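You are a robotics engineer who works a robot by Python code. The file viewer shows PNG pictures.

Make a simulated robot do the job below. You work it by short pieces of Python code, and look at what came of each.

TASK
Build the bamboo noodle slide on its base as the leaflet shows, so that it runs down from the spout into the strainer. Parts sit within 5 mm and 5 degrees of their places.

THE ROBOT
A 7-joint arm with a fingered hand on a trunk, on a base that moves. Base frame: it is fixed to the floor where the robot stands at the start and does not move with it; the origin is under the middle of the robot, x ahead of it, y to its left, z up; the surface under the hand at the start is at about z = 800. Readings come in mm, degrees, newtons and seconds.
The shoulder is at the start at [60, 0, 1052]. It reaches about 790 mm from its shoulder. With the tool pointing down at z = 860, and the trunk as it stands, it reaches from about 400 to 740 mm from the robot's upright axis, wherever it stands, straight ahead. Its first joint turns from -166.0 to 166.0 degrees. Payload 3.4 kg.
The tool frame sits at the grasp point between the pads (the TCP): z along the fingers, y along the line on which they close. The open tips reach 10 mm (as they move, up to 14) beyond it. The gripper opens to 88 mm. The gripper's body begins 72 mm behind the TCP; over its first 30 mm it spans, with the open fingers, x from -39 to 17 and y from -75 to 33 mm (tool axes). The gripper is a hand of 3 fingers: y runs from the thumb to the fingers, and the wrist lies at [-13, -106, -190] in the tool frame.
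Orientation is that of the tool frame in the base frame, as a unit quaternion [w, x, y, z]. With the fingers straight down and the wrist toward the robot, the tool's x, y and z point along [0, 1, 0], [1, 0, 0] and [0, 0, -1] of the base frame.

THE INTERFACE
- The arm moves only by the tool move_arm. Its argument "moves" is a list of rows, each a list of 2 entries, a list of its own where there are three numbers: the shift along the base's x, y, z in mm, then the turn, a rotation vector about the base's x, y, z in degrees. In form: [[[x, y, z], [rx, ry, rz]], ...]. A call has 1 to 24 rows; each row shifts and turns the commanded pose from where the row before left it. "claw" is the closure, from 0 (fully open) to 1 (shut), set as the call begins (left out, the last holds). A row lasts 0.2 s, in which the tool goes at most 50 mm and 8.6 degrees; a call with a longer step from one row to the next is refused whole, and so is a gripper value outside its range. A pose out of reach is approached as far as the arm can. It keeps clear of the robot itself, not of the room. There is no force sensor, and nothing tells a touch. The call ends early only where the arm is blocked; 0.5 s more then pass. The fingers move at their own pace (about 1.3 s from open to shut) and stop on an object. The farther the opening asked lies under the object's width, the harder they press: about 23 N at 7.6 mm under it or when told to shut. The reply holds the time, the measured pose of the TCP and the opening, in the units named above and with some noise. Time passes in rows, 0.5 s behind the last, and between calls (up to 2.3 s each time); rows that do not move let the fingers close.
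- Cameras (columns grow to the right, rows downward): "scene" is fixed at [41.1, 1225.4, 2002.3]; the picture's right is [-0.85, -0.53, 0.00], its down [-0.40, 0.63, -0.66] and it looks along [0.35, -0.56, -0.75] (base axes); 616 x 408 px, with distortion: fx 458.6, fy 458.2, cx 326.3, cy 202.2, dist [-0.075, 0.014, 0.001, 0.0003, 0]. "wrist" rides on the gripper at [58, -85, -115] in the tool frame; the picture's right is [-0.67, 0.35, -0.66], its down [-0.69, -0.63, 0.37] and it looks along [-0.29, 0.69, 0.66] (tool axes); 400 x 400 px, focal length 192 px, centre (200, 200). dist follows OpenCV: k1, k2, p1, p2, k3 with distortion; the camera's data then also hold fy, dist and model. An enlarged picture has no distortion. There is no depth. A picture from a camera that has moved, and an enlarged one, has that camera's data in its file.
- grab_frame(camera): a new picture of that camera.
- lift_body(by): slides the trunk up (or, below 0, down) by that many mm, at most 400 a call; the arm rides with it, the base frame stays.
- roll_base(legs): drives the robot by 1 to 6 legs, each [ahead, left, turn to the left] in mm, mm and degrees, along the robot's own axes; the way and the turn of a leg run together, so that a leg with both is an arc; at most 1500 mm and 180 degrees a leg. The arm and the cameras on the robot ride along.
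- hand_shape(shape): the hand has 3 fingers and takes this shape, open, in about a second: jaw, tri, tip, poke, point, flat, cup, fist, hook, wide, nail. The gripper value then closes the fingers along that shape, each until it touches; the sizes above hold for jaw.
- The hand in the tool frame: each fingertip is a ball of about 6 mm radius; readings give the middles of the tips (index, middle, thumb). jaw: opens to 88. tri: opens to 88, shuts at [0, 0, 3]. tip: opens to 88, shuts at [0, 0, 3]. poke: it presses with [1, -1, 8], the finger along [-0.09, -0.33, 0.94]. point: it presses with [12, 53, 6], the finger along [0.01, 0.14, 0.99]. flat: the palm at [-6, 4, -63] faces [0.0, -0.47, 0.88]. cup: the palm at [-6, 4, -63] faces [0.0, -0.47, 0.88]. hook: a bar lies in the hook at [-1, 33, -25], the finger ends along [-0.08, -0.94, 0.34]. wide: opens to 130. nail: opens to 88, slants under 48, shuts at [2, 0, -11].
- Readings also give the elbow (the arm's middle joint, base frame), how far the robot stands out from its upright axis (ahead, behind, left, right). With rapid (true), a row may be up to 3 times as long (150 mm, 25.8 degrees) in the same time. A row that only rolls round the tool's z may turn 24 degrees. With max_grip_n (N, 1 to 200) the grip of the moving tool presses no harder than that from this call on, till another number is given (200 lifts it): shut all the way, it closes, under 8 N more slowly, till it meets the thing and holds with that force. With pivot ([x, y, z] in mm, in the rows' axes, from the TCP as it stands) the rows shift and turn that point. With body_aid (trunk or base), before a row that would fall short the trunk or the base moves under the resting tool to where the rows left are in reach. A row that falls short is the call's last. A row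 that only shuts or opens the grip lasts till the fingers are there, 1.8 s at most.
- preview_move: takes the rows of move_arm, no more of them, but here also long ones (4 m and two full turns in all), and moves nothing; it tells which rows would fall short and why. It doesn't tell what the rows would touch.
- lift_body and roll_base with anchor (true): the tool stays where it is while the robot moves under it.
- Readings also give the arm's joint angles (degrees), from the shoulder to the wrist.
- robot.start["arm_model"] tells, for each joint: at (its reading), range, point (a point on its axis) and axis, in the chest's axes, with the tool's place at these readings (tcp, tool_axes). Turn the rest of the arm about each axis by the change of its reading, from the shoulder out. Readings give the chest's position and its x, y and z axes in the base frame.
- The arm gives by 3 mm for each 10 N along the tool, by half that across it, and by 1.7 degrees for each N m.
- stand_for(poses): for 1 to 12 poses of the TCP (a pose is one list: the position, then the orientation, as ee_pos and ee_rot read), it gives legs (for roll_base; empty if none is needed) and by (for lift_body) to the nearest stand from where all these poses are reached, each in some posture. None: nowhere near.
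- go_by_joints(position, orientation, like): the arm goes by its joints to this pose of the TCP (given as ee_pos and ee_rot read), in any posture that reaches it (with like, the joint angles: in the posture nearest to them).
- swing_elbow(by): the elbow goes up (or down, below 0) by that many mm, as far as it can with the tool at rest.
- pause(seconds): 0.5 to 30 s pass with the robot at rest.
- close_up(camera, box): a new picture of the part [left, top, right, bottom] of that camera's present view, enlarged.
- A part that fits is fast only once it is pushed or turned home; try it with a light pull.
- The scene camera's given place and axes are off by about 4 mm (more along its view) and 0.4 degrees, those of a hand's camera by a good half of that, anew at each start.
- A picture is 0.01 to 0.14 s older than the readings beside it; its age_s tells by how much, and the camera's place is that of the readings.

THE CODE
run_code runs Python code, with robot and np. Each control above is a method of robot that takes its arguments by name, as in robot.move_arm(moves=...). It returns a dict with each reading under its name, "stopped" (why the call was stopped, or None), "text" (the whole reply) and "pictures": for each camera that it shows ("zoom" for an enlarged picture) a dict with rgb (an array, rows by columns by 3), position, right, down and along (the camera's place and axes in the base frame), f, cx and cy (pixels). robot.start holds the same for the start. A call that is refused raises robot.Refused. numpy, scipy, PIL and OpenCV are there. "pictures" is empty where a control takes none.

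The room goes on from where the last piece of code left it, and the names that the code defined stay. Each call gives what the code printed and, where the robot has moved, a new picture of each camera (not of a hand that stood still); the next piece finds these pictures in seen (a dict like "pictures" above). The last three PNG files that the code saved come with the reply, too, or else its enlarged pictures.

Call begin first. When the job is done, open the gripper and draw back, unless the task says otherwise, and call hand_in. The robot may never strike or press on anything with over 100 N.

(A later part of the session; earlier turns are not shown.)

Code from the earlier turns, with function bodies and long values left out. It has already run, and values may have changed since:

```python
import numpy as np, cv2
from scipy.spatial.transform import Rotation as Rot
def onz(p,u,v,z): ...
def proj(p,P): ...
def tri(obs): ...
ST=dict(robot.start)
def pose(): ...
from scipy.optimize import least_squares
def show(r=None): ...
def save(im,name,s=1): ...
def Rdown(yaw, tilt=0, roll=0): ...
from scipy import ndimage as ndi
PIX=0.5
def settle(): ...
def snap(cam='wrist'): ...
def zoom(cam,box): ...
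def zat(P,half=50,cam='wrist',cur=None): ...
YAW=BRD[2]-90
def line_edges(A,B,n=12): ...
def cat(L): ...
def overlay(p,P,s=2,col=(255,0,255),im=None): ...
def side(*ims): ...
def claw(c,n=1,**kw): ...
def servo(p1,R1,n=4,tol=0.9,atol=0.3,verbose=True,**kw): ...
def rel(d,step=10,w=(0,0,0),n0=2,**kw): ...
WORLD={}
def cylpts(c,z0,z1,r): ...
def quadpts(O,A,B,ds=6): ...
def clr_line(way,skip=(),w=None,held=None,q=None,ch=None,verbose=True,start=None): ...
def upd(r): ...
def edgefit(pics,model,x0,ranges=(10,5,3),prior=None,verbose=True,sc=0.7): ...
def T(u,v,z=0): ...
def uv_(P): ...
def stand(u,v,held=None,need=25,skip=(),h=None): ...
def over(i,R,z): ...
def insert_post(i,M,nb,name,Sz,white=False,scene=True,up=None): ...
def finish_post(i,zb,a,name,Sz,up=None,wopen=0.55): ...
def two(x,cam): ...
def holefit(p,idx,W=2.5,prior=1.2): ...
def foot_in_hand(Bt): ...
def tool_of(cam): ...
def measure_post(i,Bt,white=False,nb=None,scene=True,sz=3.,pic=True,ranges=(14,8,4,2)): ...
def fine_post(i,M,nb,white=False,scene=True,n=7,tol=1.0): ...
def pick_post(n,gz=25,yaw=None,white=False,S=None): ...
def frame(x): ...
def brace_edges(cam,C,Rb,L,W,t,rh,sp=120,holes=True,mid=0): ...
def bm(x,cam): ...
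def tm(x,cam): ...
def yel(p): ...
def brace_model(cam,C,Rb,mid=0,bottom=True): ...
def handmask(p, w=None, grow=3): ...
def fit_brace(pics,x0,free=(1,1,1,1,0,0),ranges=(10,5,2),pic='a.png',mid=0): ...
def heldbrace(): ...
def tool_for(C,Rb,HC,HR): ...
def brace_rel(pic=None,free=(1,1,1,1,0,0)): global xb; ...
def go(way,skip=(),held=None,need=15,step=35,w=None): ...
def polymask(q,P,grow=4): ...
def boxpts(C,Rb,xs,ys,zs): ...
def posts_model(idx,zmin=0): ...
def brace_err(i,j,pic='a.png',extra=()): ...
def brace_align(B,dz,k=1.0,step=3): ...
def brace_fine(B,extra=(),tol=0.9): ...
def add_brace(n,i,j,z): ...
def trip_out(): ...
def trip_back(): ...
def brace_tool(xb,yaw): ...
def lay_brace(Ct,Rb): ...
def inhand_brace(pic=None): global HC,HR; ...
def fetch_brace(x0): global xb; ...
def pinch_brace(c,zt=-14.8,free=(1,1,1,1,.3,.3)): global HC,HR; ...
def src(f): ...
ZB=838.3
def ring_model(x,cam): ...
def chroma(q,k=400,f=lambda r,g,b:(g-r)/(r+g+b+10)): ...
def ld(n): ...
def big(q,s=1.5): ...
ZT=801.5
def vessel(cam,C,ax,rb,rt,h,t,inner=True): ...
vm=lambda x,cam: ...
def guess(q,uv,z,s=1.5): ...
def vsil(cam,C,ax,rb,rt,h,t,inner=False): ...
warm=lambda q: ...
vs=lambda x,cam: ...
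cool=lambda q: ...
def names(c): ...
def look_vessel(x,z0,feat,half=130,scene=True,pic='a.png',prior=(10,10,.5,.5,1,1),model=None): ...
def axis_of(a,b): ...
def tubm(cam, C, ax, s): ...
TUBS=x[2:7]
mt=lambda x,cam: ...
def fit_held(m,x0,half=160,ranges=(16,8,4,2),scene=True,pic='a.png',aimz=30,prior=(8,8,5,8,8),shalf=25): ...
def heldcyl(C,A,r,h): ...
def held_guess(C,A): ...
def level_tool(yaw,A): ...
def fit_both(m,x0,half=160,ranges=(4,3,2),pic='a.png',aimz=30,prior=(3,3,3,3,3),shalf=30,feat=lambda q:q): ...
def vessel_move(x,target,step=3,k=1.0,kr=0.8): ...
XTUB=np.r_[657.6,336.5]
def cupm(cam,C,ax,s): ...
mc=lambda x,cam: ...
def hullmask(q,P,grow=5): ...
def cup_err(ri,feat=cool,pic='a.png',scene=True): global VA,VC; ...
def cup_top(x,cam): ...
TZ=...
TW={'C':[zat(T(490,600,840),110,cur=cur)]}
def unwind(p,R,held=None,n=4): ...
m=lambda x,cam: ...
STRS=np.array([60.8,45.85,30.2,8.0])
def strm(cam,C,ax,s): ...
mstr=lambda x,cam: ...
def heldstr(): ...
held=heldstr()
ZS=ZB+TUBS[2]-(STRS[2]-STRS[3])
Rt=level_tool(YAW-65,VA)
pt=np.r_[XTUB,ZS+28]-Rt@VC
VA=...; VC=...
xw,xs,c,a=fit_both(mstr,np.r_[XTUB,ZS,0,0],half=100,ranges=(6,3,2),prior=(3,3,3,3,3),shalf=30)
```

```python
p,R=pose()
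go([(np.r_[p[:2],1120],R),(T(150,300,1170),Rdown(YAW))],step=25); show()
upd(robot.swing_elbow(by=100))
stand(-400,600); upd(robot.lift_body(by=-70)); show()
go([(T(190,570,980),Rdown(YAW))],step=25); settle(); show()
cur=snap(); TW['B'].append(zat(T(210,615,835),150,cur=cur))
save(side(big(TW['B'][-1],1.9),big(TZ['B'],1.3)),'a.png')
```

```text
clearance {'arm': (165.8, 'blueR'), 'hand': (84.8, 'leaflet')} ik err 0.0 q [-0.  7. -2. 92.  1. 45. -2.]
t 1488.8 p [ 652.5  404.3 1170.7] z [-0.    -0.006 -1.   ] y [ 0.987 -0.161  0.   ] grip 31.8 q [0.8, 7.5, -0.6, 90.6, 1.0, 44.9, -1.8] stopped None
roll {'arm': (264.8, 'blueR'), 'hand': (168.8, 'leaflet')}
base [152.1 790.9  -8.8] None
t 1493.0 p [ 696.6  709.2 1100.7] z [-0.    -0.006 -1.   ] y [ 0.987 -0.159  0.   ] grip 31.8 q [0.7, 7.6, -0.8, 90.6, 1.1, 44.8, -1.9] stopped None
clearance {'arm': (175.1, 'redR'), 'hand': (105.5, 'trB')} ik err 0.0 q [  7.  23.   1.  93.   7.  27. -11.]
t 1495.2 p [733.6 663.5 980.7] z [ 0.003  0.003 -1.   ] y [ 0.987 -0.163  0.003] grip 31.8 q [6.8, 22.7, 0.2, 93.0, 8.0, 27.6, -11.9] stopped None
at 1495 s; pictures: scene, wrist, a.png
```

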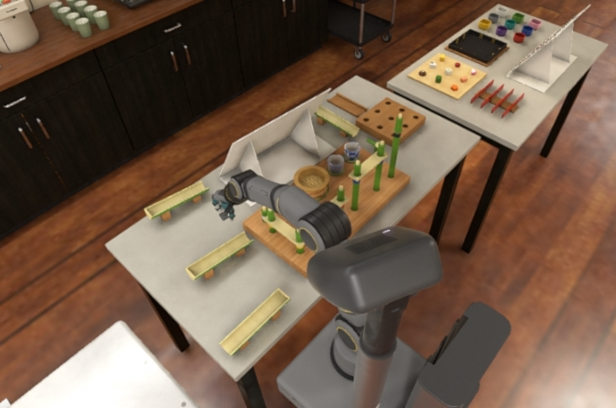

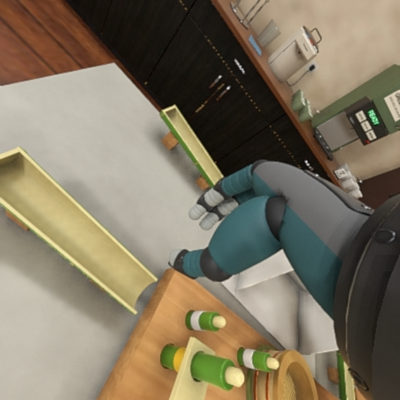

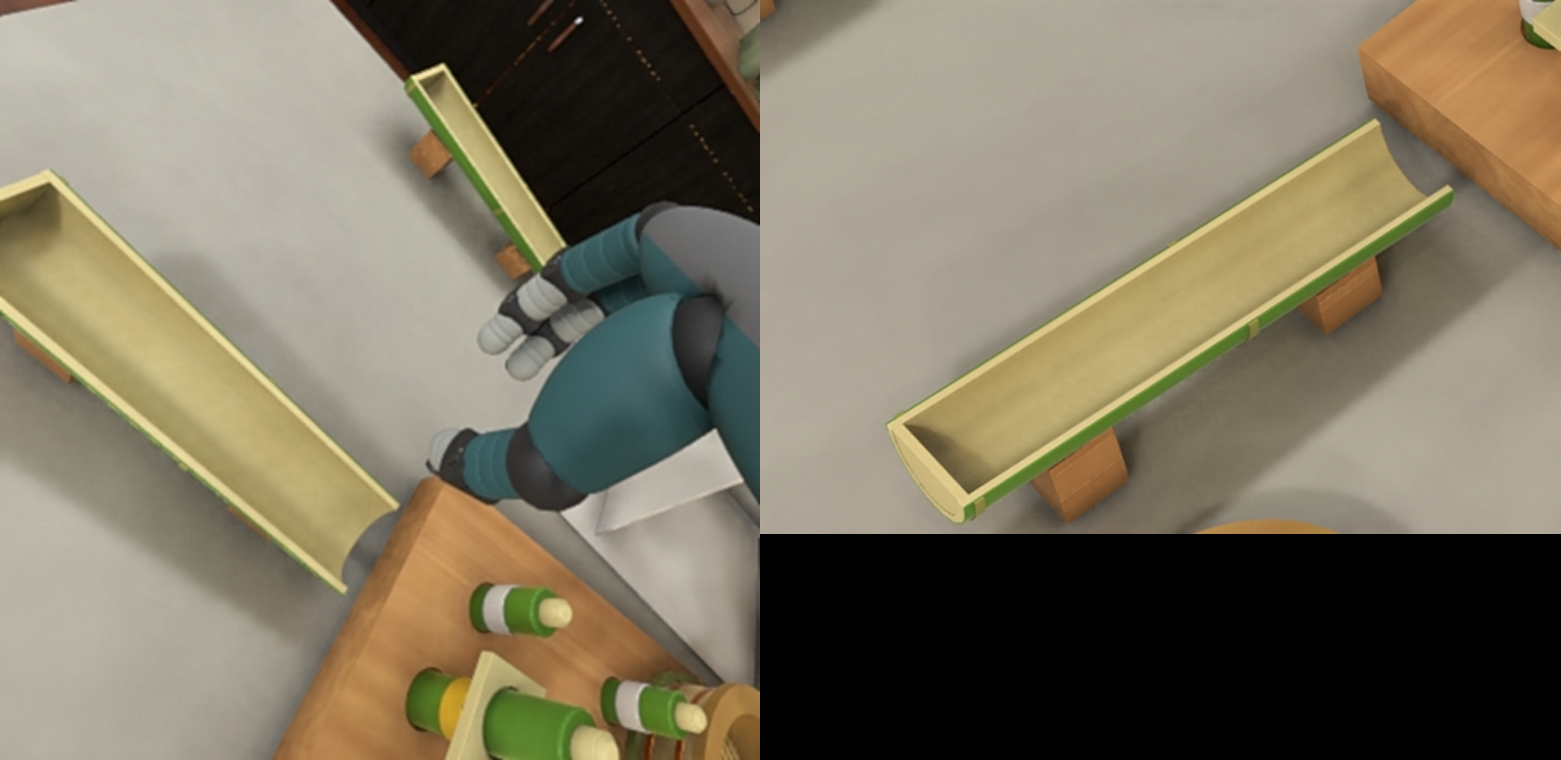

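```python
go([(T(95,600,930),Rdown(YAW))],step=25); settle(); show()
cur=snap(); TW['B'].append(zat(T(210,615,835),120,cur=cur))
save(big(TW['B'][-1],2.4),'a.png')
W1=TW['B'][-2]; S1=TZ['B']
for n,(a,b) in dict(cf=((48,169),(890,423)),of=((399,506),(1377,120)),on=((345,593),(1451,189))).items():
    P,e=tri([(W1,a[0]/1.9,a[1]/1.9),(S1,(b[0]-760)/1.3,b[1]/1.3)]); print(n,uv_(P),P[2],e)
for b in ((1068,522),(1128,476),(1326,334),(1383,292),(1031,484)):
    print(uv_(onz(S1,(b[0]-760)/1.3,b[1]/1.3,ZT)))
```

```text
clearance {'arm': (149.0, 'redR'), 'hand': (77.2, 'trB')} ik err 0.0 q [  3.   9.   0. 123.   7.  12.  -9.]
t 1497.8 p [643.5 708.5 930.3] z [-0.003 -0.003 -1.   ] y [ 0.986 -0.165 -0.003] grip 31.8 q [3.1, 8.7, 0.1, 122.7, 6.4, 11.8, -8.4] stopped None
cf [211.104 734.55 ] 865.8290348258877 [1.1, 1.1]
of [201.835 513.997] 837.4320491965724 [0.3, 0.3]
on [153.089 518.525] 840.6848371497425 [0.1, 0.1]
[169.963 701.127]
[169.026 673.461]
[162.328 581.323]
[160.723 553.396]
[193.389 699.96 ]
at 1498 s; pictures: scene, wrist, a.png
```

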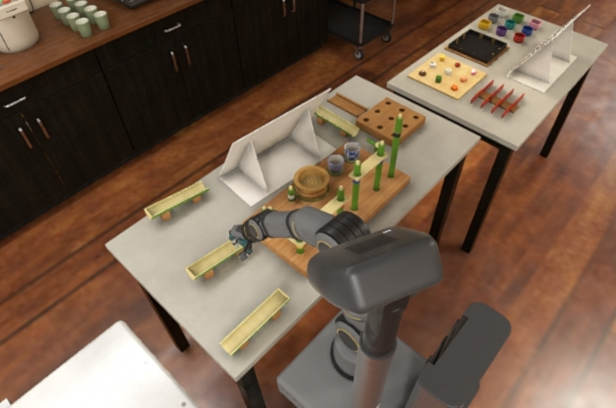

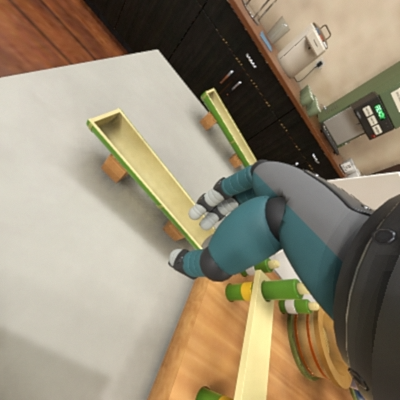

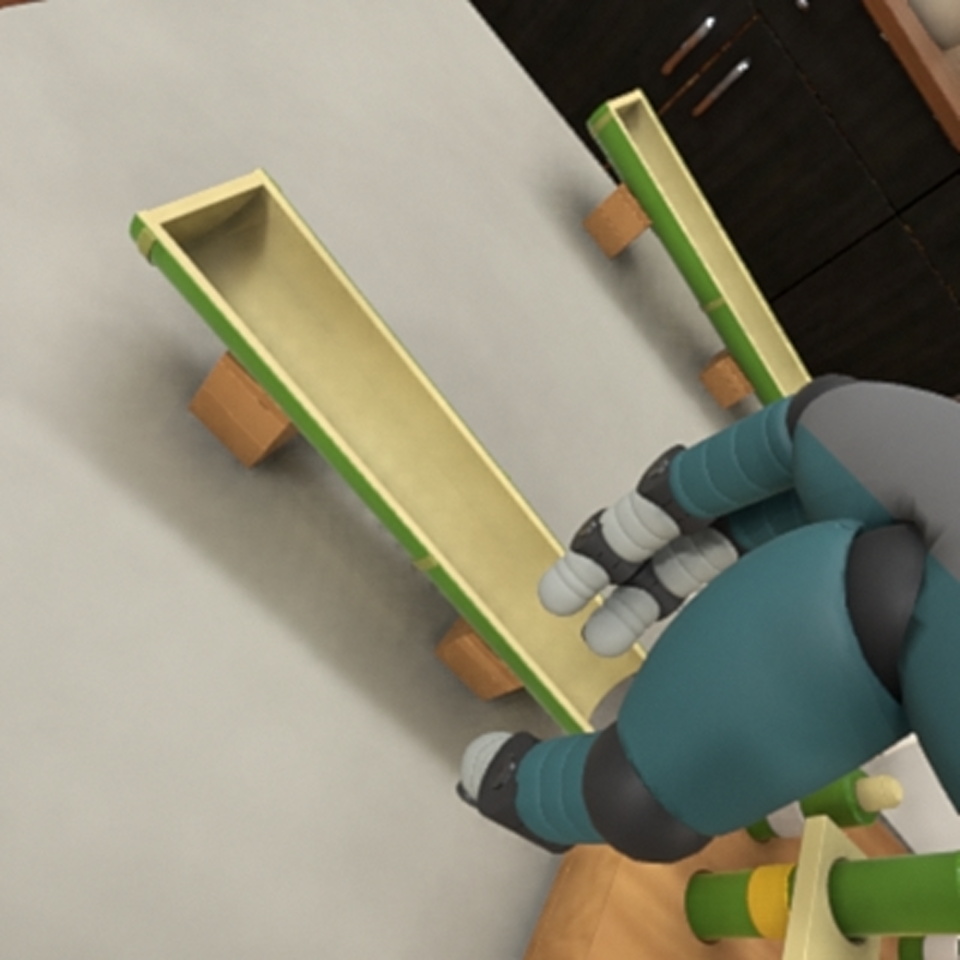

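```python
def tframe(x): return np.array(x[:3],float),Rot.from_euler('ZYX',x[3:6],degrees=True).as_matrix()
def trough_edges(cam,C,R,s,feet=True,ref=None):
    wo,wi,xa,xb,zc,sl,tw,fx,fy=s; k=np.tan(np.radians(sl)); Z=lambda x:zc+k*x
    cl=R.T@(cam['position']-C) if ref is None else ref; L=[]
    for sg in (1,-1):
        L.append(line_edges([xb+3,sg*wo,Z(xb+3)],[xa-3,sg*wo,Z(xa-3)],22)); L.append(line_edges([xb+3,sg*wi,Z(xb+3)],[xa-tw-3,sg*wi,Z(xa-tw-3)],22))
        L.append(line_edges([xb,sg*wi,Z(xb)],[xb,sg*wo,Z(xb)],2))
    L.append(line_edges([xa,-wo+2,Z(xa)],[xa,wo-2,Z(xa)],10)); L.append(line_edges([xa-tw,-wi+2,Z(xa-tw)],[xa-tw,wi-2,Z(xa-tw)],10))
    P,Tn=cat(L); n0=len(P)
    if feet:
        sg=np.sign(cl[1]); F=[]
        for xf,hf in ((60,26),(-60,12)):
            F.append(line_edges([xf-fx,sg*fy,0],[xf+fx,sg*fy,0],8))
            for e in (-1,1): F.append(line_edges([xf+e*fx,sg*fy,1],[xf+e*fx,sg*fy,hf],6))
            e=np.sign(cl[0]-xf); F.append(line_edges([xf+e*fx,sg*fy,0],[xf+e*fx,-sg*fy*.5,0],6))
        Pf,Tf=cat(F); P=np.vstack([P,Pf]); Tn=np.vstack([Tn,Tf])
    return P@R.T+C,Tn@R.T
def trough_hull(C,R,s):
    wo,wi,xa,xb,zc,sl,tw,fx,fy=s; k=np.tan(np.radians(sl)); t=np.linspace(0,np.pi,9)
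    return np.vstack([np.c_[np.full(9,x),(wo+1)*np.cos(t),zc+k*x-(wo+1)*np.sin(t)] for x in (xa,xb)])@R.T+C
def feet_hidden(q,C,R,s,P,n0):
    # True for foot points hidden behind the trough body
    uv=proj(q,trough_hull(C,R,s)).astype(np.float32); hull=cv2.convexHull(uv)
    hid=np.array([cv2.pointPolygonTest(hull,(float(a),float(b)),True)>-2 for a,b in proj(q,P)]); hid[:n0]=False; return hid
N0=2*(22+22+2)+20
def trough_model(pics,x0,s0,fun):
    C,R=tframe(x0); info={}
    for q in pics:
        ref=R.T@(q['position']-C); P,_=trough_edges(q,C,R,s0,ref=ref); info[id(q['rgb'])]=(ref,~feet_hidden(q,C,R,s0,P,N0))
    def m(x,cam):
        ref,keep=info[id(cam['rgb'])]; xx,s=fun(x,cam); P,Tn=trough_edges(cam,*tframe(xx),s,ref=ref); return P[keep],Tn[keep]
    return m
s0=np.array([24,20.5,107,-111,51,7,4,14,14.]); xB=np.r_[T(180,626.5,ZT),YAW+90-3.3,0,0]
pics=[TZ['B'],handmask(TW['B'][-2],32),handmask(TW['B'][-1],32),handmask(TW['B'][0],43)]
fun=lambda x,cam:(np.r_[x[0],x[1],ZT,x[2],0,0],x[3:])
m=trough_model(pics,xB,s0,fun)
x=edgefit(pics,m,np.r_[xB[:2],xB[3],s0],ranges=(5,4,3,2),prior=[3,3,2,1,1,3,3,2,1,.5,1,2])
save(side(overlay(pics[0],m(x,pics[0])[0],1.4),overlay(pics[2],m(x,pics[2])[0],1.8)),'a.png')
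save(side(overlay(pics[1],m(x,pics[1])[0],1.9),overlay(pics[3],m(x,pics[3])[0],1.9)),'b.png')
```

```text
fit [ 734.99  721.33   77.07   22.83   22.8   107.12 -110.68   48.28    5.13    2.57   13.97   17.5 ] med 0.23 inl 0.95 n 534
at 1498 s; pictures: a.png, b.png
```

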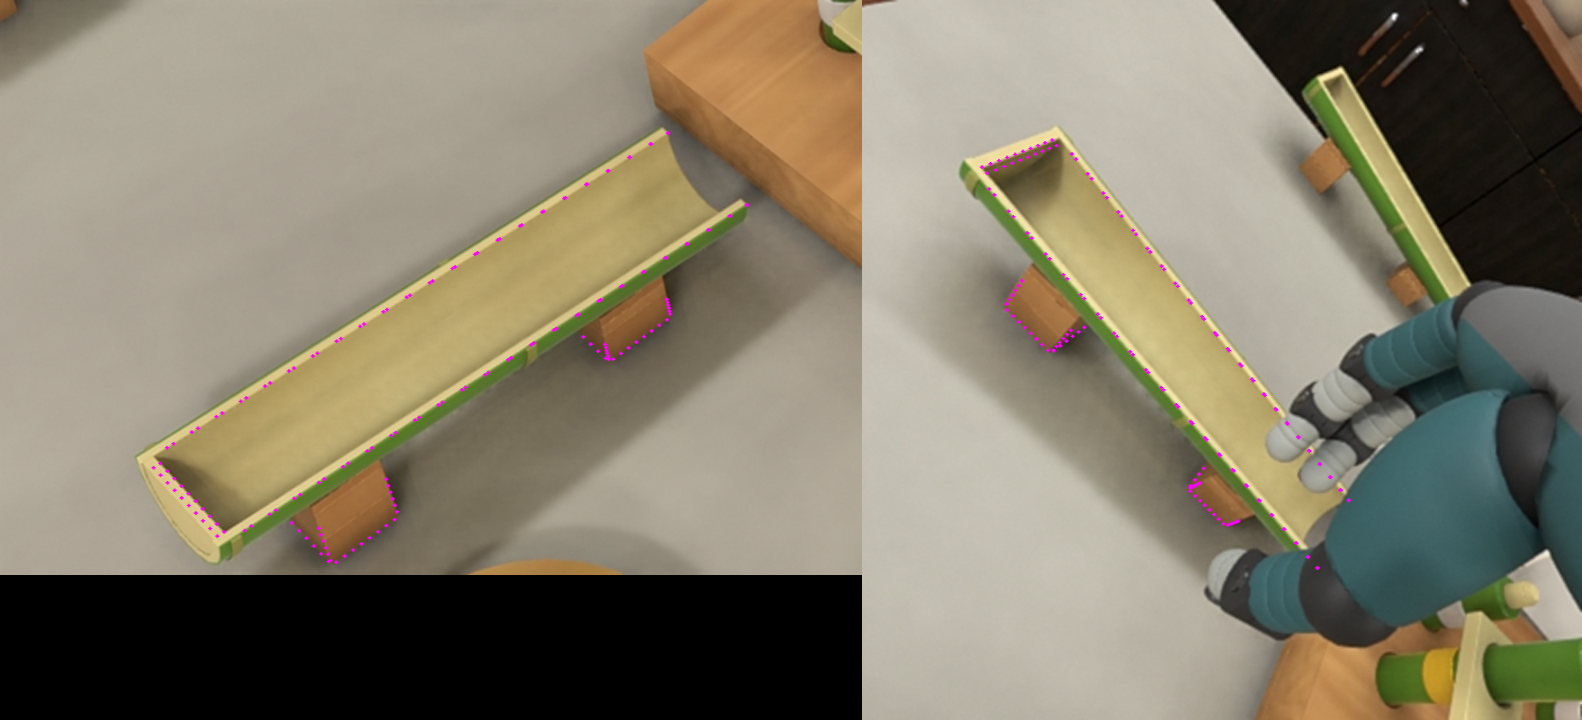

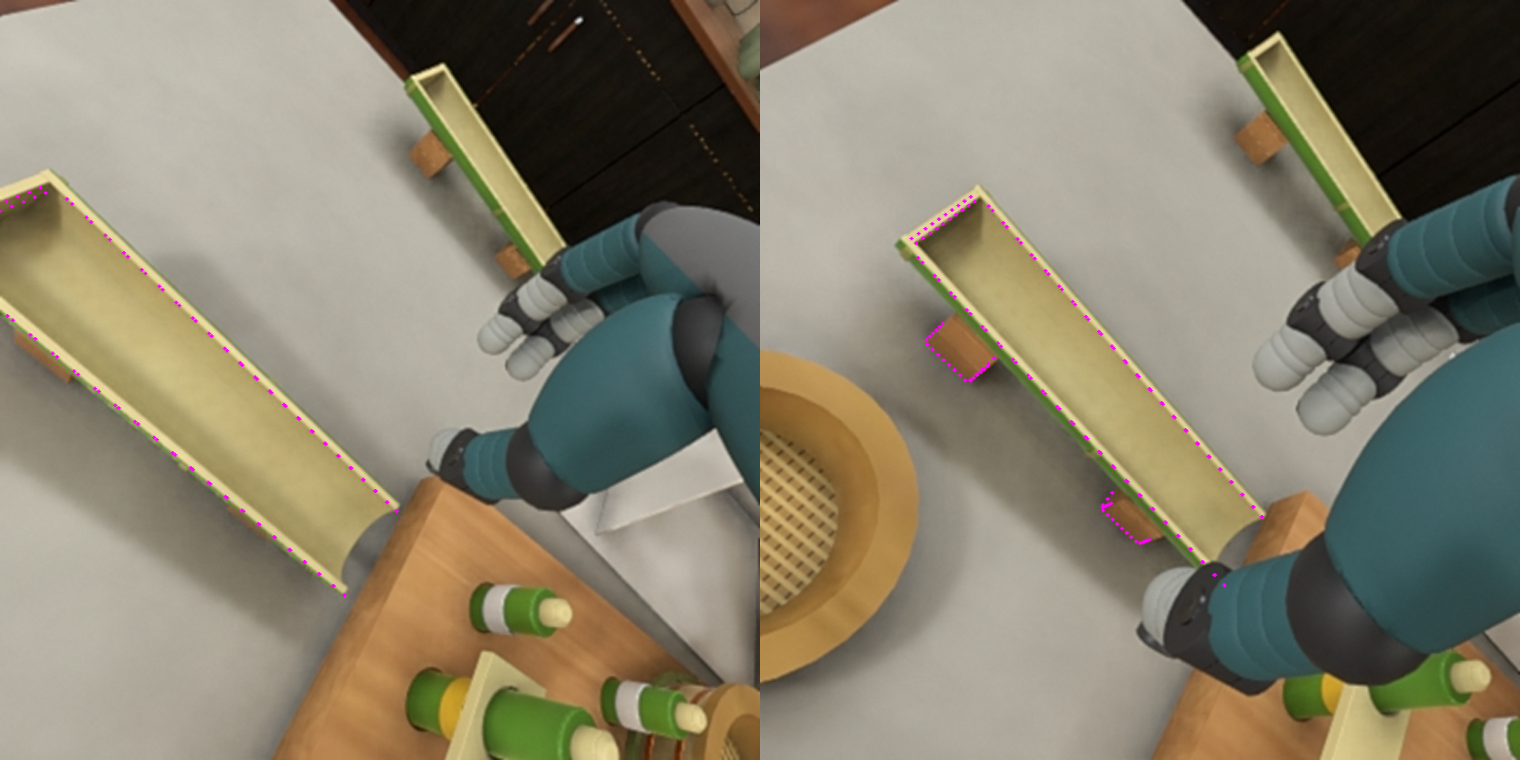

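```python
def edgefit2(pics,model,x0,ranges=(10,5,3),prior=None,verbose=True,sc=0.7):
    x=np.array(x0,float); ims=[cv2.GaussianBlur(np.sqrt(p['rgb'].astype(np.float32)+4)*16,(0,0),0.7) for p in pics]
    for rg in ranges:
        TT=[]
        for p,im in zip(pics,ims):
            P,Tn,Bd=model(x,p); uv=proj(p,P); t=proj(p,P+Tn*0.5)-uv; t/=np.linalg.norm(t,axis=1,keepdims=True)+1e-9
            nrm=np.c_[-t[:,1],t[:,0]]; s=np.arange(-rg-2,rg+2.01,0.25); pol=np.sign(((proj(p,P+Bd*0.5)-uv)*nrm).sum(1))*(np.linalg.norm(Bd,axis=1)>0)
            I=0
            for o in(-1.5,0,1.5):
                Q=uv[:,None]+s[None,:,None]*nrm[:,None]+o*t[:,None]-PIX
                I=I+np.stack([ndi.map_coordinates(im[...,k],[Q[...,1],Q[...,0]],order=1,mode='nearest') for k in range(3)],-1)/3
            G=ndi.gaussian_filter1d(I,2,axis=1,order=1,mode='nearest')*4
            g=np.where(pol[:,None]==0,np.linalg.norm(G,axis=-1),np.maximum(0,G[...,0]*pol[:,None])*1.7)
            gw=g*np.exp(-0.5*(s/(rg*1.0))**2); gw[:,:8]=0;gw[:,-8:]=0
            j=gw.argmax(1); gm=g[np.arange(len(j)),j]
            h,w=im.shape[:2]; ok=(uv[:,0]>3)&(uv[:,0]<w-3)&(uv[:,1]>3)&(uv[:,1]<h-3)&(gm>2.0)&((P-p['position'])@p['along']>10)
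            if 'mask' in p: ok&=p['mask'][np.clip(uv[:,1].astype(int),0,h-1),np.clip(uv[:,0].astype(int),0,w-1)]
            TT.append((uv+s[j][:,None]*nrm,nrm,ok*np.minimum(1,gm/8)))
        f=lambda x:np.concatenate([((proj(p,model(x,p)[0])-q)*n).sum(1)*w for p,(q,n,w) in zip(pics,TT)])
        def ff(x):
            r=f(x); c=max(sc,rg/5); r=np.sign(r)*c*np.sqrt(np.log1p((r/c)**2))
            return np.r_[r,(x-np.array(x0))/np.array(prior)]
        x=least_squares(ff,x).x
    r=f(x); wv=np.concatenate([t[2] for t in TT])
    edgefit.q=(float(np.median(abs(r[wv>0]))) if (wv>0).any() else 9, float(np.mean(abs(r[wv>0])<1)) if (wv>0).any() else 0, int((wv>0).sum()))
    if verbose: print('fit',x.round(2),'med %.2f inl %.2f n %d'%edgefit.q)
    return x
def trough_edges(cam,C,R,s,feet=True,ref=None):
    wo,wi,xa,xb,zc,sl,tw,fx,fy=s; k=np.tan(np.radians(sl)); Z=lambda x:zc+k*x
    cl=R.T@(cam['position']-C) if ref is None else ref; L=[]; Bd=[]
    def add(A,B,n,b=(0,0,0)): L.append(line_edges(A,B,n)); Bd.append(np.tile(np.array(b,float),(n,1)))
    for sg in (1,-1):
        add([xb+3,sg*wo,Z(xb+3)],[xa-3,sg*wo,Z(xa-3)],22,(0,-sg,0)); add([xb+3,sg*wi,Z(xb+3)],[xa-tw-3,sg*wi,Z(xa-tw-3)],22,(0,sg,0))
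        add([xb,sg*wi,Z(xb)],[xb,sg*wo,Z(xb)],2)
    add([xa,-wo+2,Z(xa)],[xa,wo-2,Z(xa)],10); add([xa-tw,-wi+2,Z(xa-tw)],[xa-tw,wi-2,Z(xa-tw)],10,(1,0,0))
    # inner lip of the open end
    th=np.radians(np.linspace(-60,60,10)); sn,cs=np.sin(np.radians(sl)),np.cos(np.radians(sl))
    Pl=np.array([xb,0,Z(xb)])+np.outer(np.sin(th),[0,wi,0])+np.outer(np.cos(th),[wi*sn,0,-wi*cs]); Tl=np.outer(np.cos(th),[0,1,0])-np.outer(np.sin(th),[sn,0,-cs])
    L.append((Pl,Tl)); Bd.append(np.zeros((10,3)))
    if feet:
        sg=np.sign(cl[1])
        for xf,hf in ((60,26),(-60,12)):
            add([xf-fx,sg*fy,0],[xf+fx,sg*fy,0],8)
            for e in (-1,1): add([xf+e*fx,sg*fy,1],[xf+e*fx,sg*fy,hf],6)
            e=np.sign(cl[0]-xf); add([xf+e*fx,sg*fy,0],[xf+e*fx,-sg*fy*.5,0],6)
    P,Tn=cat(L); return P@R.T+C,Tn@R.T,np.vstack(Bd)@R.T
N0=2*(22+22+2)+30
def trough_model(pics,x0,s0,fun):
    C,R=tframe(x0); info={}
    for q in pics:
        ref=R.T@(q['position']-C); P,_,_=trough_edges(q,C,R,s0,ref=ref); keep=~feet_hidden(q,C,R,s0,P,N0)
        # lip points hidden by the near wall
        Pl=(P[N0-10:N0]-C)@R; d=ref-Pl; k=np.tan(np.radians(s0[5])); tt=(s0[4]+k*Pl[:,0]-Pl[:,2])/(d[:,2]-k*d[:,0]); X=Pl+d*tt[:,None]
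        keep[N0-10:N0]=(abs(X[:,1])<s0[1]-1)|(X[:,0]<s0[3])
        info[id(q['rgb'])]=(ref,keep)
    def m(x,cam):
        ref,keep=info[id(cam['rgb'])]; xx,s=fun(x,cam); return [a[keep] for a in trough_edges(cam,*tframe(xx),s,ref=ref)]
    return m
s0=np.array([24.7,21,110,-109,50,6,4,14,17.]); xB=np.r_[735,721.3,ZT,77.1,0,0]
ids={id(q['rgb']):i for i,q in enumerate(pics)}
def fun(x,cam):
    i=ids[id(cam['rgb'])]; return np.r_[np.r_[x[0],x[1],ZT]+x[12+3*i:15+3*i],x[2],0,0],x[3:12]
m=trough_model(pics,xB,s0,fun)
x=edgefit2(pics,m,np.r_[xB[:2],xB[3],s0,np.zeros(12)],ranges=(8,5,3,2),prior=[3,3,2,1,1,3,3,2,1,.5,1,2]+[.15]*12)
save(side(overlay(pics[0],m(x,pics[0])[0],1.4),overlay(pics[2],m(x,pics[2])[0],1.8)),'a.png')
save(side(overlay(pics[1],m(x,pics[1])[0],1.9),overlay(pics[3],m(x,pics[3])[0],1.9)),'b.png')
```

```text
fit [ 735.89  721.25   77.1    24.36   21.06  109.11 -110.24   49.42    5.19    4.09   13.99   18.32   -0.05   -0.16    0.03    0.29    0.01    0.09   -0.12    0.36   -0.06
   -0.12   -0.21   -0.03] med 0.15 inl 0.98 n 575
at 1498 s; pictures: a.png, b.png
```

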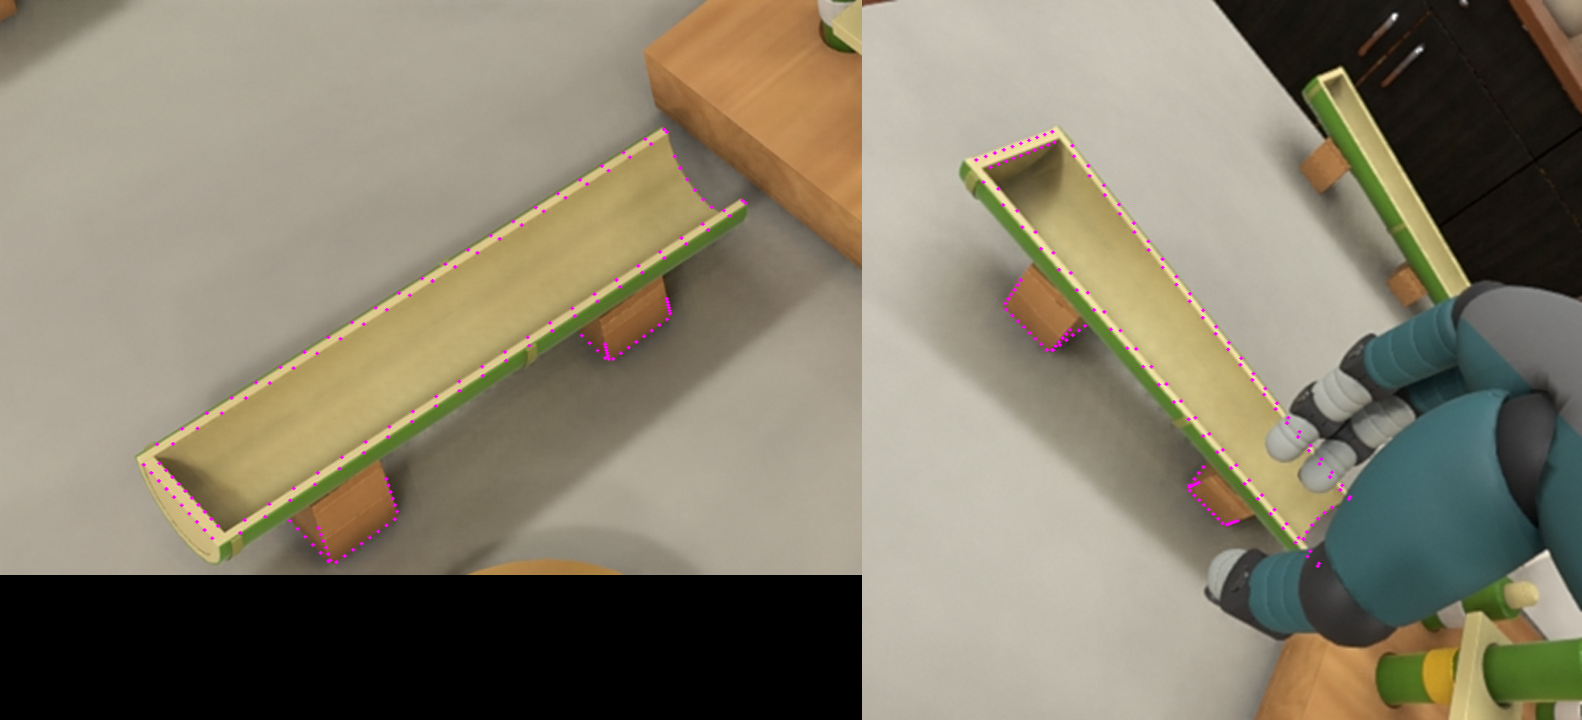

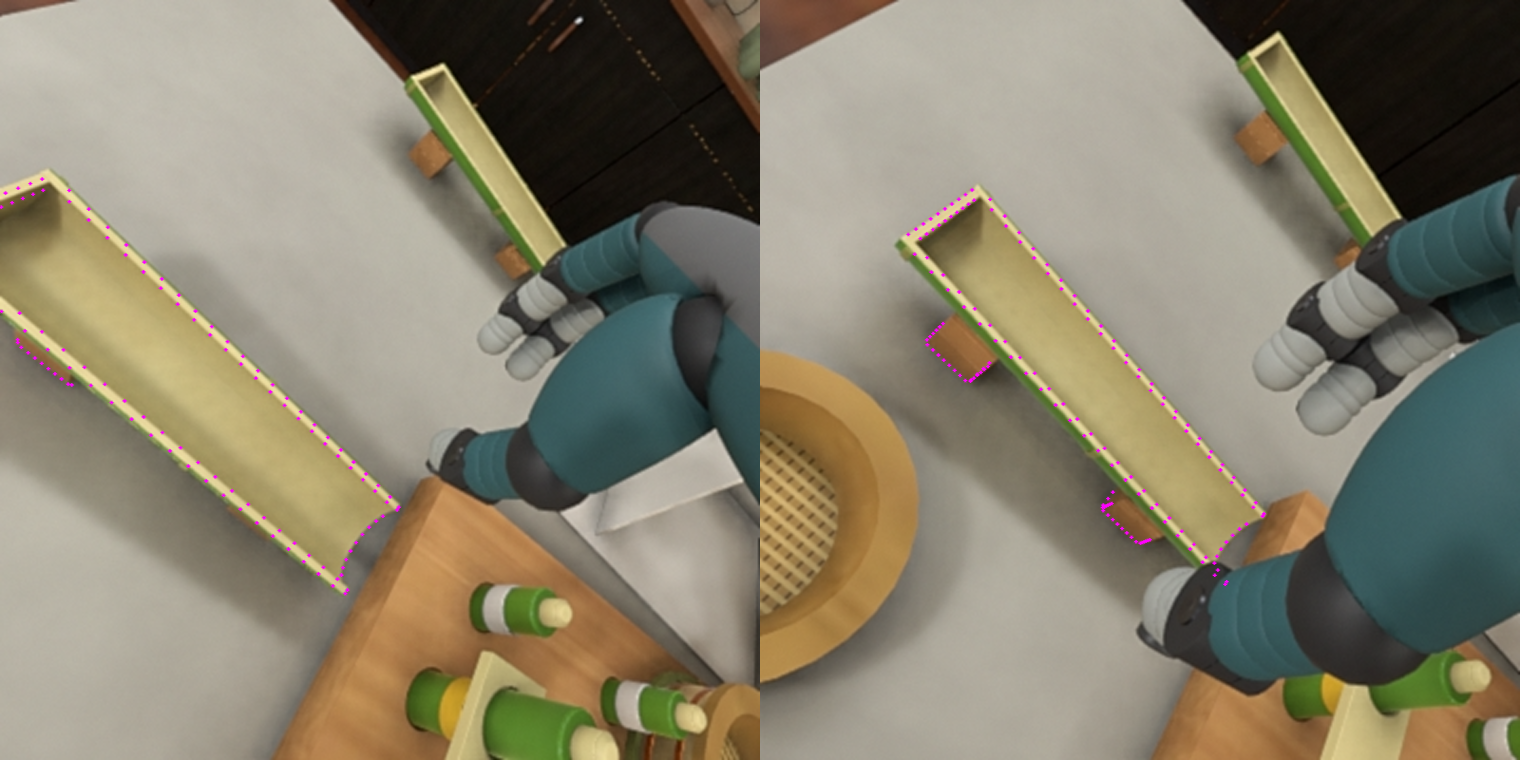

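```python
x1=x.copy(); x1[5]=111; x1[9]=6
x=edgefit2(pics,m,x1,ranges=(3,2),prior=[3,3,2,1,1,3,3,2,1,2,1,2]+[.15]*12)
TRS=x[3:12].copy(); XT={'B':np.r_[x[:2],ZT,x[2],0,0]}
def fit_trough(pics,x0,prior=(5,5,.1,3,.05,.05),ranges=(8,5,3,2),pic='a.png',shape=False,sc=1.4,verbose=True):
    x0=np.array(x0,float)
    if shape: fun=lambda x,cam:(x[:6],x[6:]); xx=np.r_[x0,TRS]; prior=list(prior)+[.5,.5,3,3,1,1,.5,.5,1]
    else: fun=lambda x,cam:(x,TRS); xx=x0
    m=trough_model(pics,x0,TRS,fun); x=edgefit2(pics,m,xx,ranges=ranges,prior=list(prior),verbose=verbose)
    if pic: save(side(*[overlay(q,m(x,q)[0],sc) for q in pics]),pic)
    return x
def init_from(q,cl,op,s):
    a=onz(q,cl[0]/s,cl[1]/s,ZT+59.4); b=onz(q,op[0]/s,op[1]/s,ZT+39.4); d=a-b; print('len',np.linalg.norm(d[:2]))
    return np.r_[(a+b)[:2]/2,ZT,np.degrees(np.arctan2(d[1],d[0])),0,0]
XT['C']=fit_trough([TZ['C'],handmask(TW['C'][0],81)],init_from(TZ['C'],(136,913-514),(657,657-514),1.25),shape=True,pic='a.png')[:6]
XT['A']=fit_trough([TZ['A'],handmask(TW['A'][0],43)],init_from(TZ['A'],(569,108),(175,487),1.25),shape=True,pic='b.png')[:6]
XT['R']=fit_trough([hullmask(TW['R'][0],np.array([onz(TW['R'][0],u/2,v/2,900) for u,v in ((520,500),(800,240),(800,800),(600,700))]))],init_from(TW['R'][0],(321,585),(558,270),2),shape=True,pic='c.png',sc=2)[:6]
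for k,v in XT.items(): print(k,uv_(v[:2]),v[3]-YAW)
```

```text
fit [ 735.59  721.38   77.11   24.32   21.02  109.44 -110.07   49.91    5.22    4.36   13.99   17.99   -0.08   -0.24    0.03    0.48    0.08    0.17   -0.2     0.56   -0.08
   -0.2    -0.41   -0.05] med 0.05 inl 0.98 n 576
len 219.59898559966783
fit [1008.74  626.73  801.53   74.85    0.     -0.01   24.31   20.98  105.44 -109.41   51.08    5.06    3.84   13.95   16.8 ] med 0.12 inl 0.96 n 290
len 217.77905791058788
fit [ 507.89  838.83  801.51 -100.89   -0.      0.     24.26   21.02  109.01 -109.75   50.88    5.16    4.11   13.91   17.5 ] med 0.02 inl 1.00 n 208
len 218.30371989751484
fit [ 783.85  -22.35  801.5    -6.63    0.      0.     24.42   20.96  109.86 -110.09   49.91    5.18    4.32   13.99   17.99] med 0.01 inl 1.00 n 122
B [182.431 627.067] 86.57818061970747
C [467.43  578.644] 84.31554123819613
A [-61.491 705.465] -91.422503220838
R [352.383 -98.593] 2.833797949517045
at 1498 s; pictures: a.png, b.png, c.png
```

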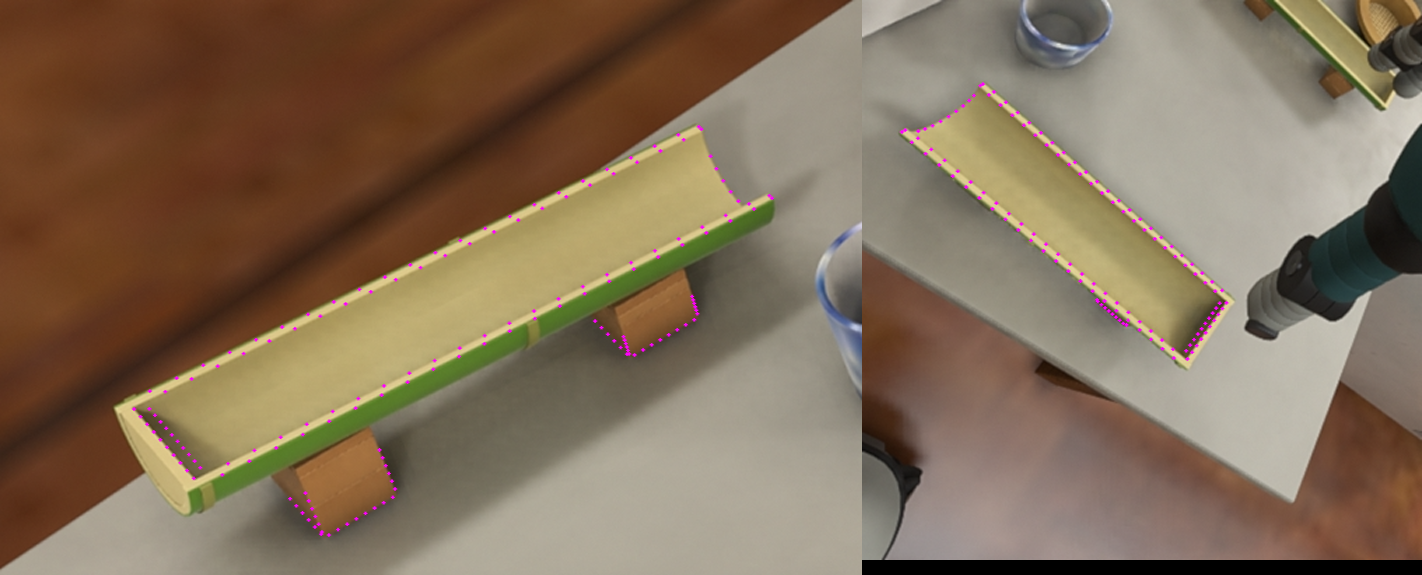

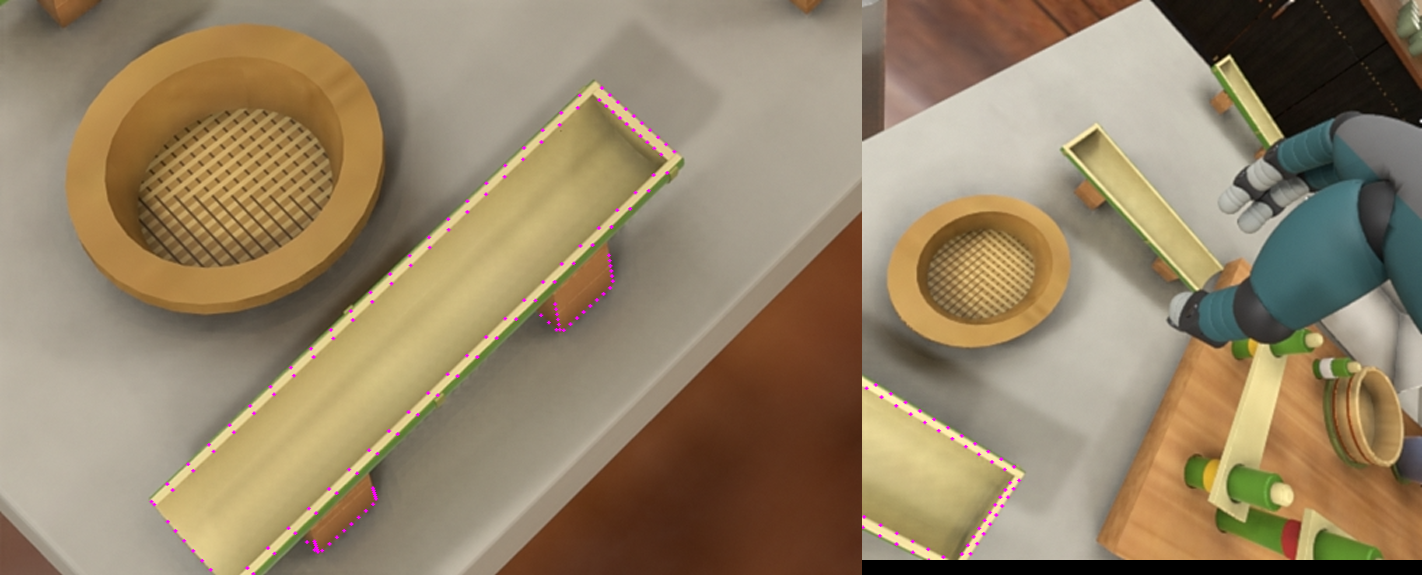

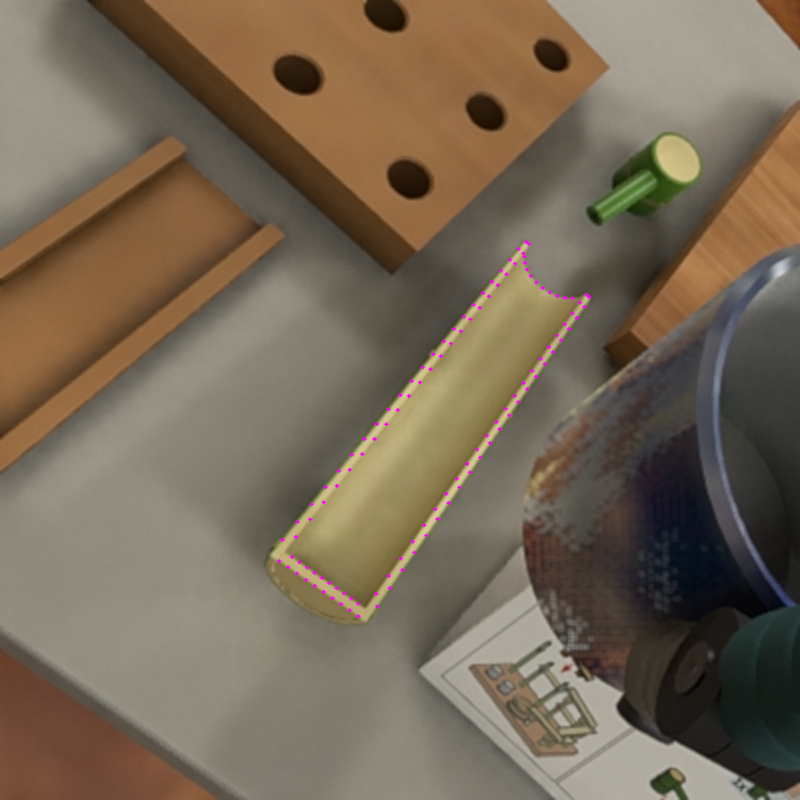

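```python
TRS=np.array([24.32,21.0,109.4,-110.0,50.3,5.18,4.3,14,17.8])
def trough_pts(C,R):
    k=np.tan(np.radians(TRS[5])); t=np.linspace(0,np.pi,15)
    P=[np.c_[np.full(15,x),25*np.cos(t),TRS[4]+k*x-25*np.sin(t)] for x in np.linspace(-110,110,45)]
    P.append(np.c_[np.full(11,110),np.linspace(-25,25,11),np.full(11,TRS[4]+k*110)])
    for xf,hf in ((60,30),(-60,19)):
        P+=[quadpts(np.array([xf-14,-18,z]),np.array([28,0,0.]),np.array([0,36,0.]),5) for z in np.linspace(0,hf,5)]
    return np.vstack(P)@R.T+C
for k in 'ABCR': WORLD['tr'+k]=trough_pts(*tframe(XT[k]))
def trough_grip(x,yawhint,gx=4,depth=6):
    C,R=tframe(x); y=min((x[3]+90,x[3]-90),key=lambda a:abs((a-yawhint+180)%360-180)); Rg=Rdown(y)
    return C+R@[gx,0,TRS[4]+gx*0.09-depth+3]+Rg[:,0]*1.0,Rg
def look_trough(x0,prior=(5,5,2,3,.3,.3),ranges=(8,5,3,2),scene=False,pic='a.png',w=None):
    cur=snap(); p,R=tool_of(cur); C,Rw=tframe(x0)
    uv=proj(cur,np.vstack([trough_hull(C,Rw,TRS),C+Rw@[74,0,0],C+Rw@[-74,0,0]])); lo=np.clip(uv.min(0)-12,0,400); hi=np.clip(uv.max(0)+12,0,400); h=min(200,max(hi-lo)/2); c=np.clip((lo+hi)/2,h,400-h)
    zw=handmask(zoom('wrist',[c[0]-h,c[1]-h,c[0]+h,c[1]+h]),w)
    x=fit_trough([zw],x0,prior=prior,ranges=ranges,pic=pic,sc=2); C,Rw=tframe(x)
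    return x,R.T@(C-p),R.T@Rw,cur,zw
claw(0.12,1)
Pg,Rg=trough_grip(XT['B'],YAW)
clr_line([(Pg+[0,0,80],Rg),(Pg,Rg)],skip=('trB',))
go([(pose()[0]+[0,0,20],Rg),(Pg+[0,0,80],Rg)],step=20); servo(Pg+[0,0,35],Rg,step=12); settle(); show()
x,TC,TR,cur,zw=look_trough(XT['B']); print(TC,TR.round(3))
```

```text
claw 0.12 w 77.4 [[4.6, 45.3, 4.4], [-10.7, 45.4, 3.3], [-0.4, -44.7, 1.8]] None
clearance {'arm': (135.0, 'yelM'), 'hand': (36.7, 'table')} ik err 0.0 q [-10.  35.  -9. 101.  -1.   7.   9.]
clearance {'arm': (167.3, 'redR'), 'hand': (69.3, 'trB')} ik err 0.0 q [-7. 25. -5. 99. -6. 19. 12.]
servo err [ 0.81  0.05 -1.04] [ 0.3  -0.2   0.34]
t 1505.1 p [735.8 726.1 885.1] z [-0.005 -0.004 -1.   ] y [ 0.973 -0.229 -0.004] grip 77.0 q [-9.8, 30.7, -8.3, 100.9, -4.8, 12.2, 12.7] stopped None
fit [735.21 721.96 800.87  76.94   0.23   0.13] med 0.21 inl 0.98 n 119
[-4.446  0.097 82.718] [[ 1.    -0.004 -0.   ]
 [-0.004 -1.    -0.002]
 [-0.     0.002 -1.   ]]
at 1505 s; pictures: scene, wrist, a.png
```

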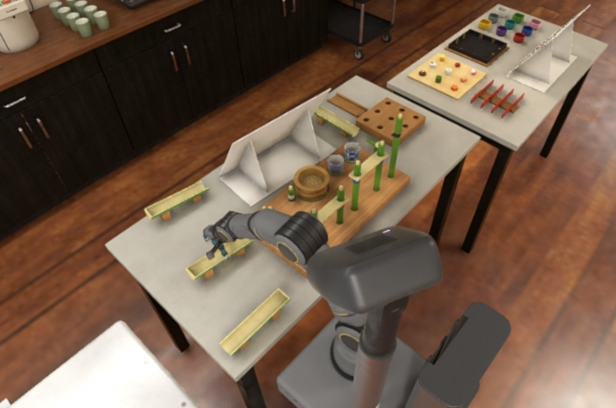

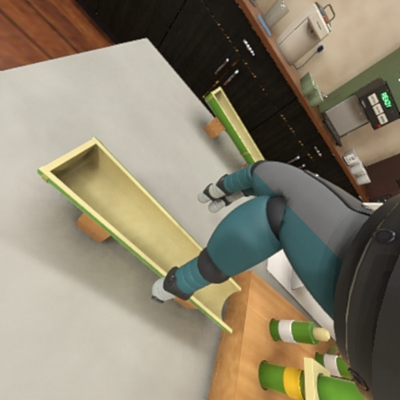

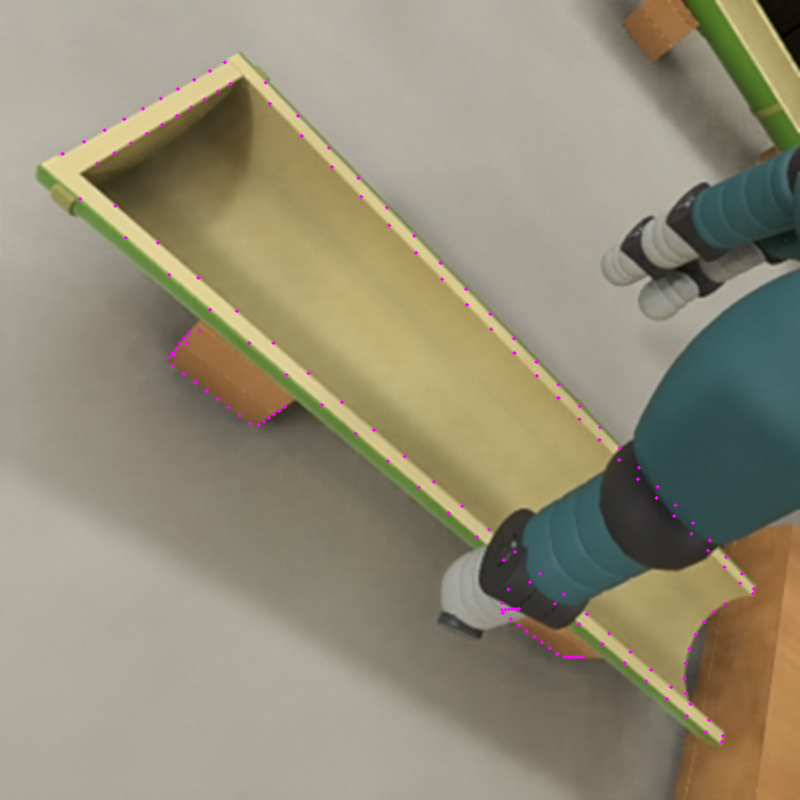

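```python
upd(robot.roll_base(legs=[[-50,0,0]],anchor=True)); upd(robot.lift_body(by=-30,anchor=True)); show()
XT['B']=np.r_[(x[:2]+XT['B'][:2])/2,ZT,77.0,0,0]
def descend_trough(x0,gx=4,depth=6):
    global TC,TR
    for k in range(4):
        x,TC,TR,cur,zw=look_trough(x0); s=np.sign(TR[0,0]); g=TC+TR@[gx,0,TRS[4]+gx*0.09]; d=g-np.array([-1,0,3-depth]); ya=np.degrees(np.arctan2(TR[1,0]*s,TR[0,0]*s))
        print('  rim point off',d.round(2),'yaw %.2f'%ya)
        if abs(d[2])<0.9 and abs(d[1])<1.3 and abs(d[0])<2.5 and abs(ya)<0.8: break
        assert abs(d[1])<8
        p,R=pose(); r=rel(R@(d*[.8,.8,1]),6,R@[0,0,ya*0.8]); assert not r['stopped']; settle()
    return x
x=descend_trough(XT['B']); show()
```

```text
t 1508.2 p [738.5 726.  886. ] z [-0.005 -0.004 -1.   ] y [ 0.973 -0.229 -0.004] grip 77.0 q [-6.9, 37.0, -5.8, 84.3, -3.6, 22.3, 10.5] stopped None
fit [734.49 720.75 801.96  76.94   0.19   0.14] med 0.03 inl 0.98 n 121
  rim point off [ 0.37 -1.31 35.26] yaw -0.22
fit [735.77 721.74 803.14  76.96   0.27   0.02] med 0.23 inl 0.98 n 118
  rim point off [-0.03  0.15 -1.43] yaw -0.19
fit [735.59 720.62 801.5   76.94   0.34   0.11] med 0.23 inl 0.98 n 122
  rim point off [0.53 0.55 0.79] yaw 0.31
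t 1512.5 p [734.9 726.6 850.8] z [-0.003 -0.005 -1.   ] y [ 0.975 -0.221 -0.002] grip 77.0 q [-6.6, 40.3, -5.6, 86.0, -3.6, 17.3, 10.4] stopped None
at 1512 s; pictures: scene, wrist, a.png
```

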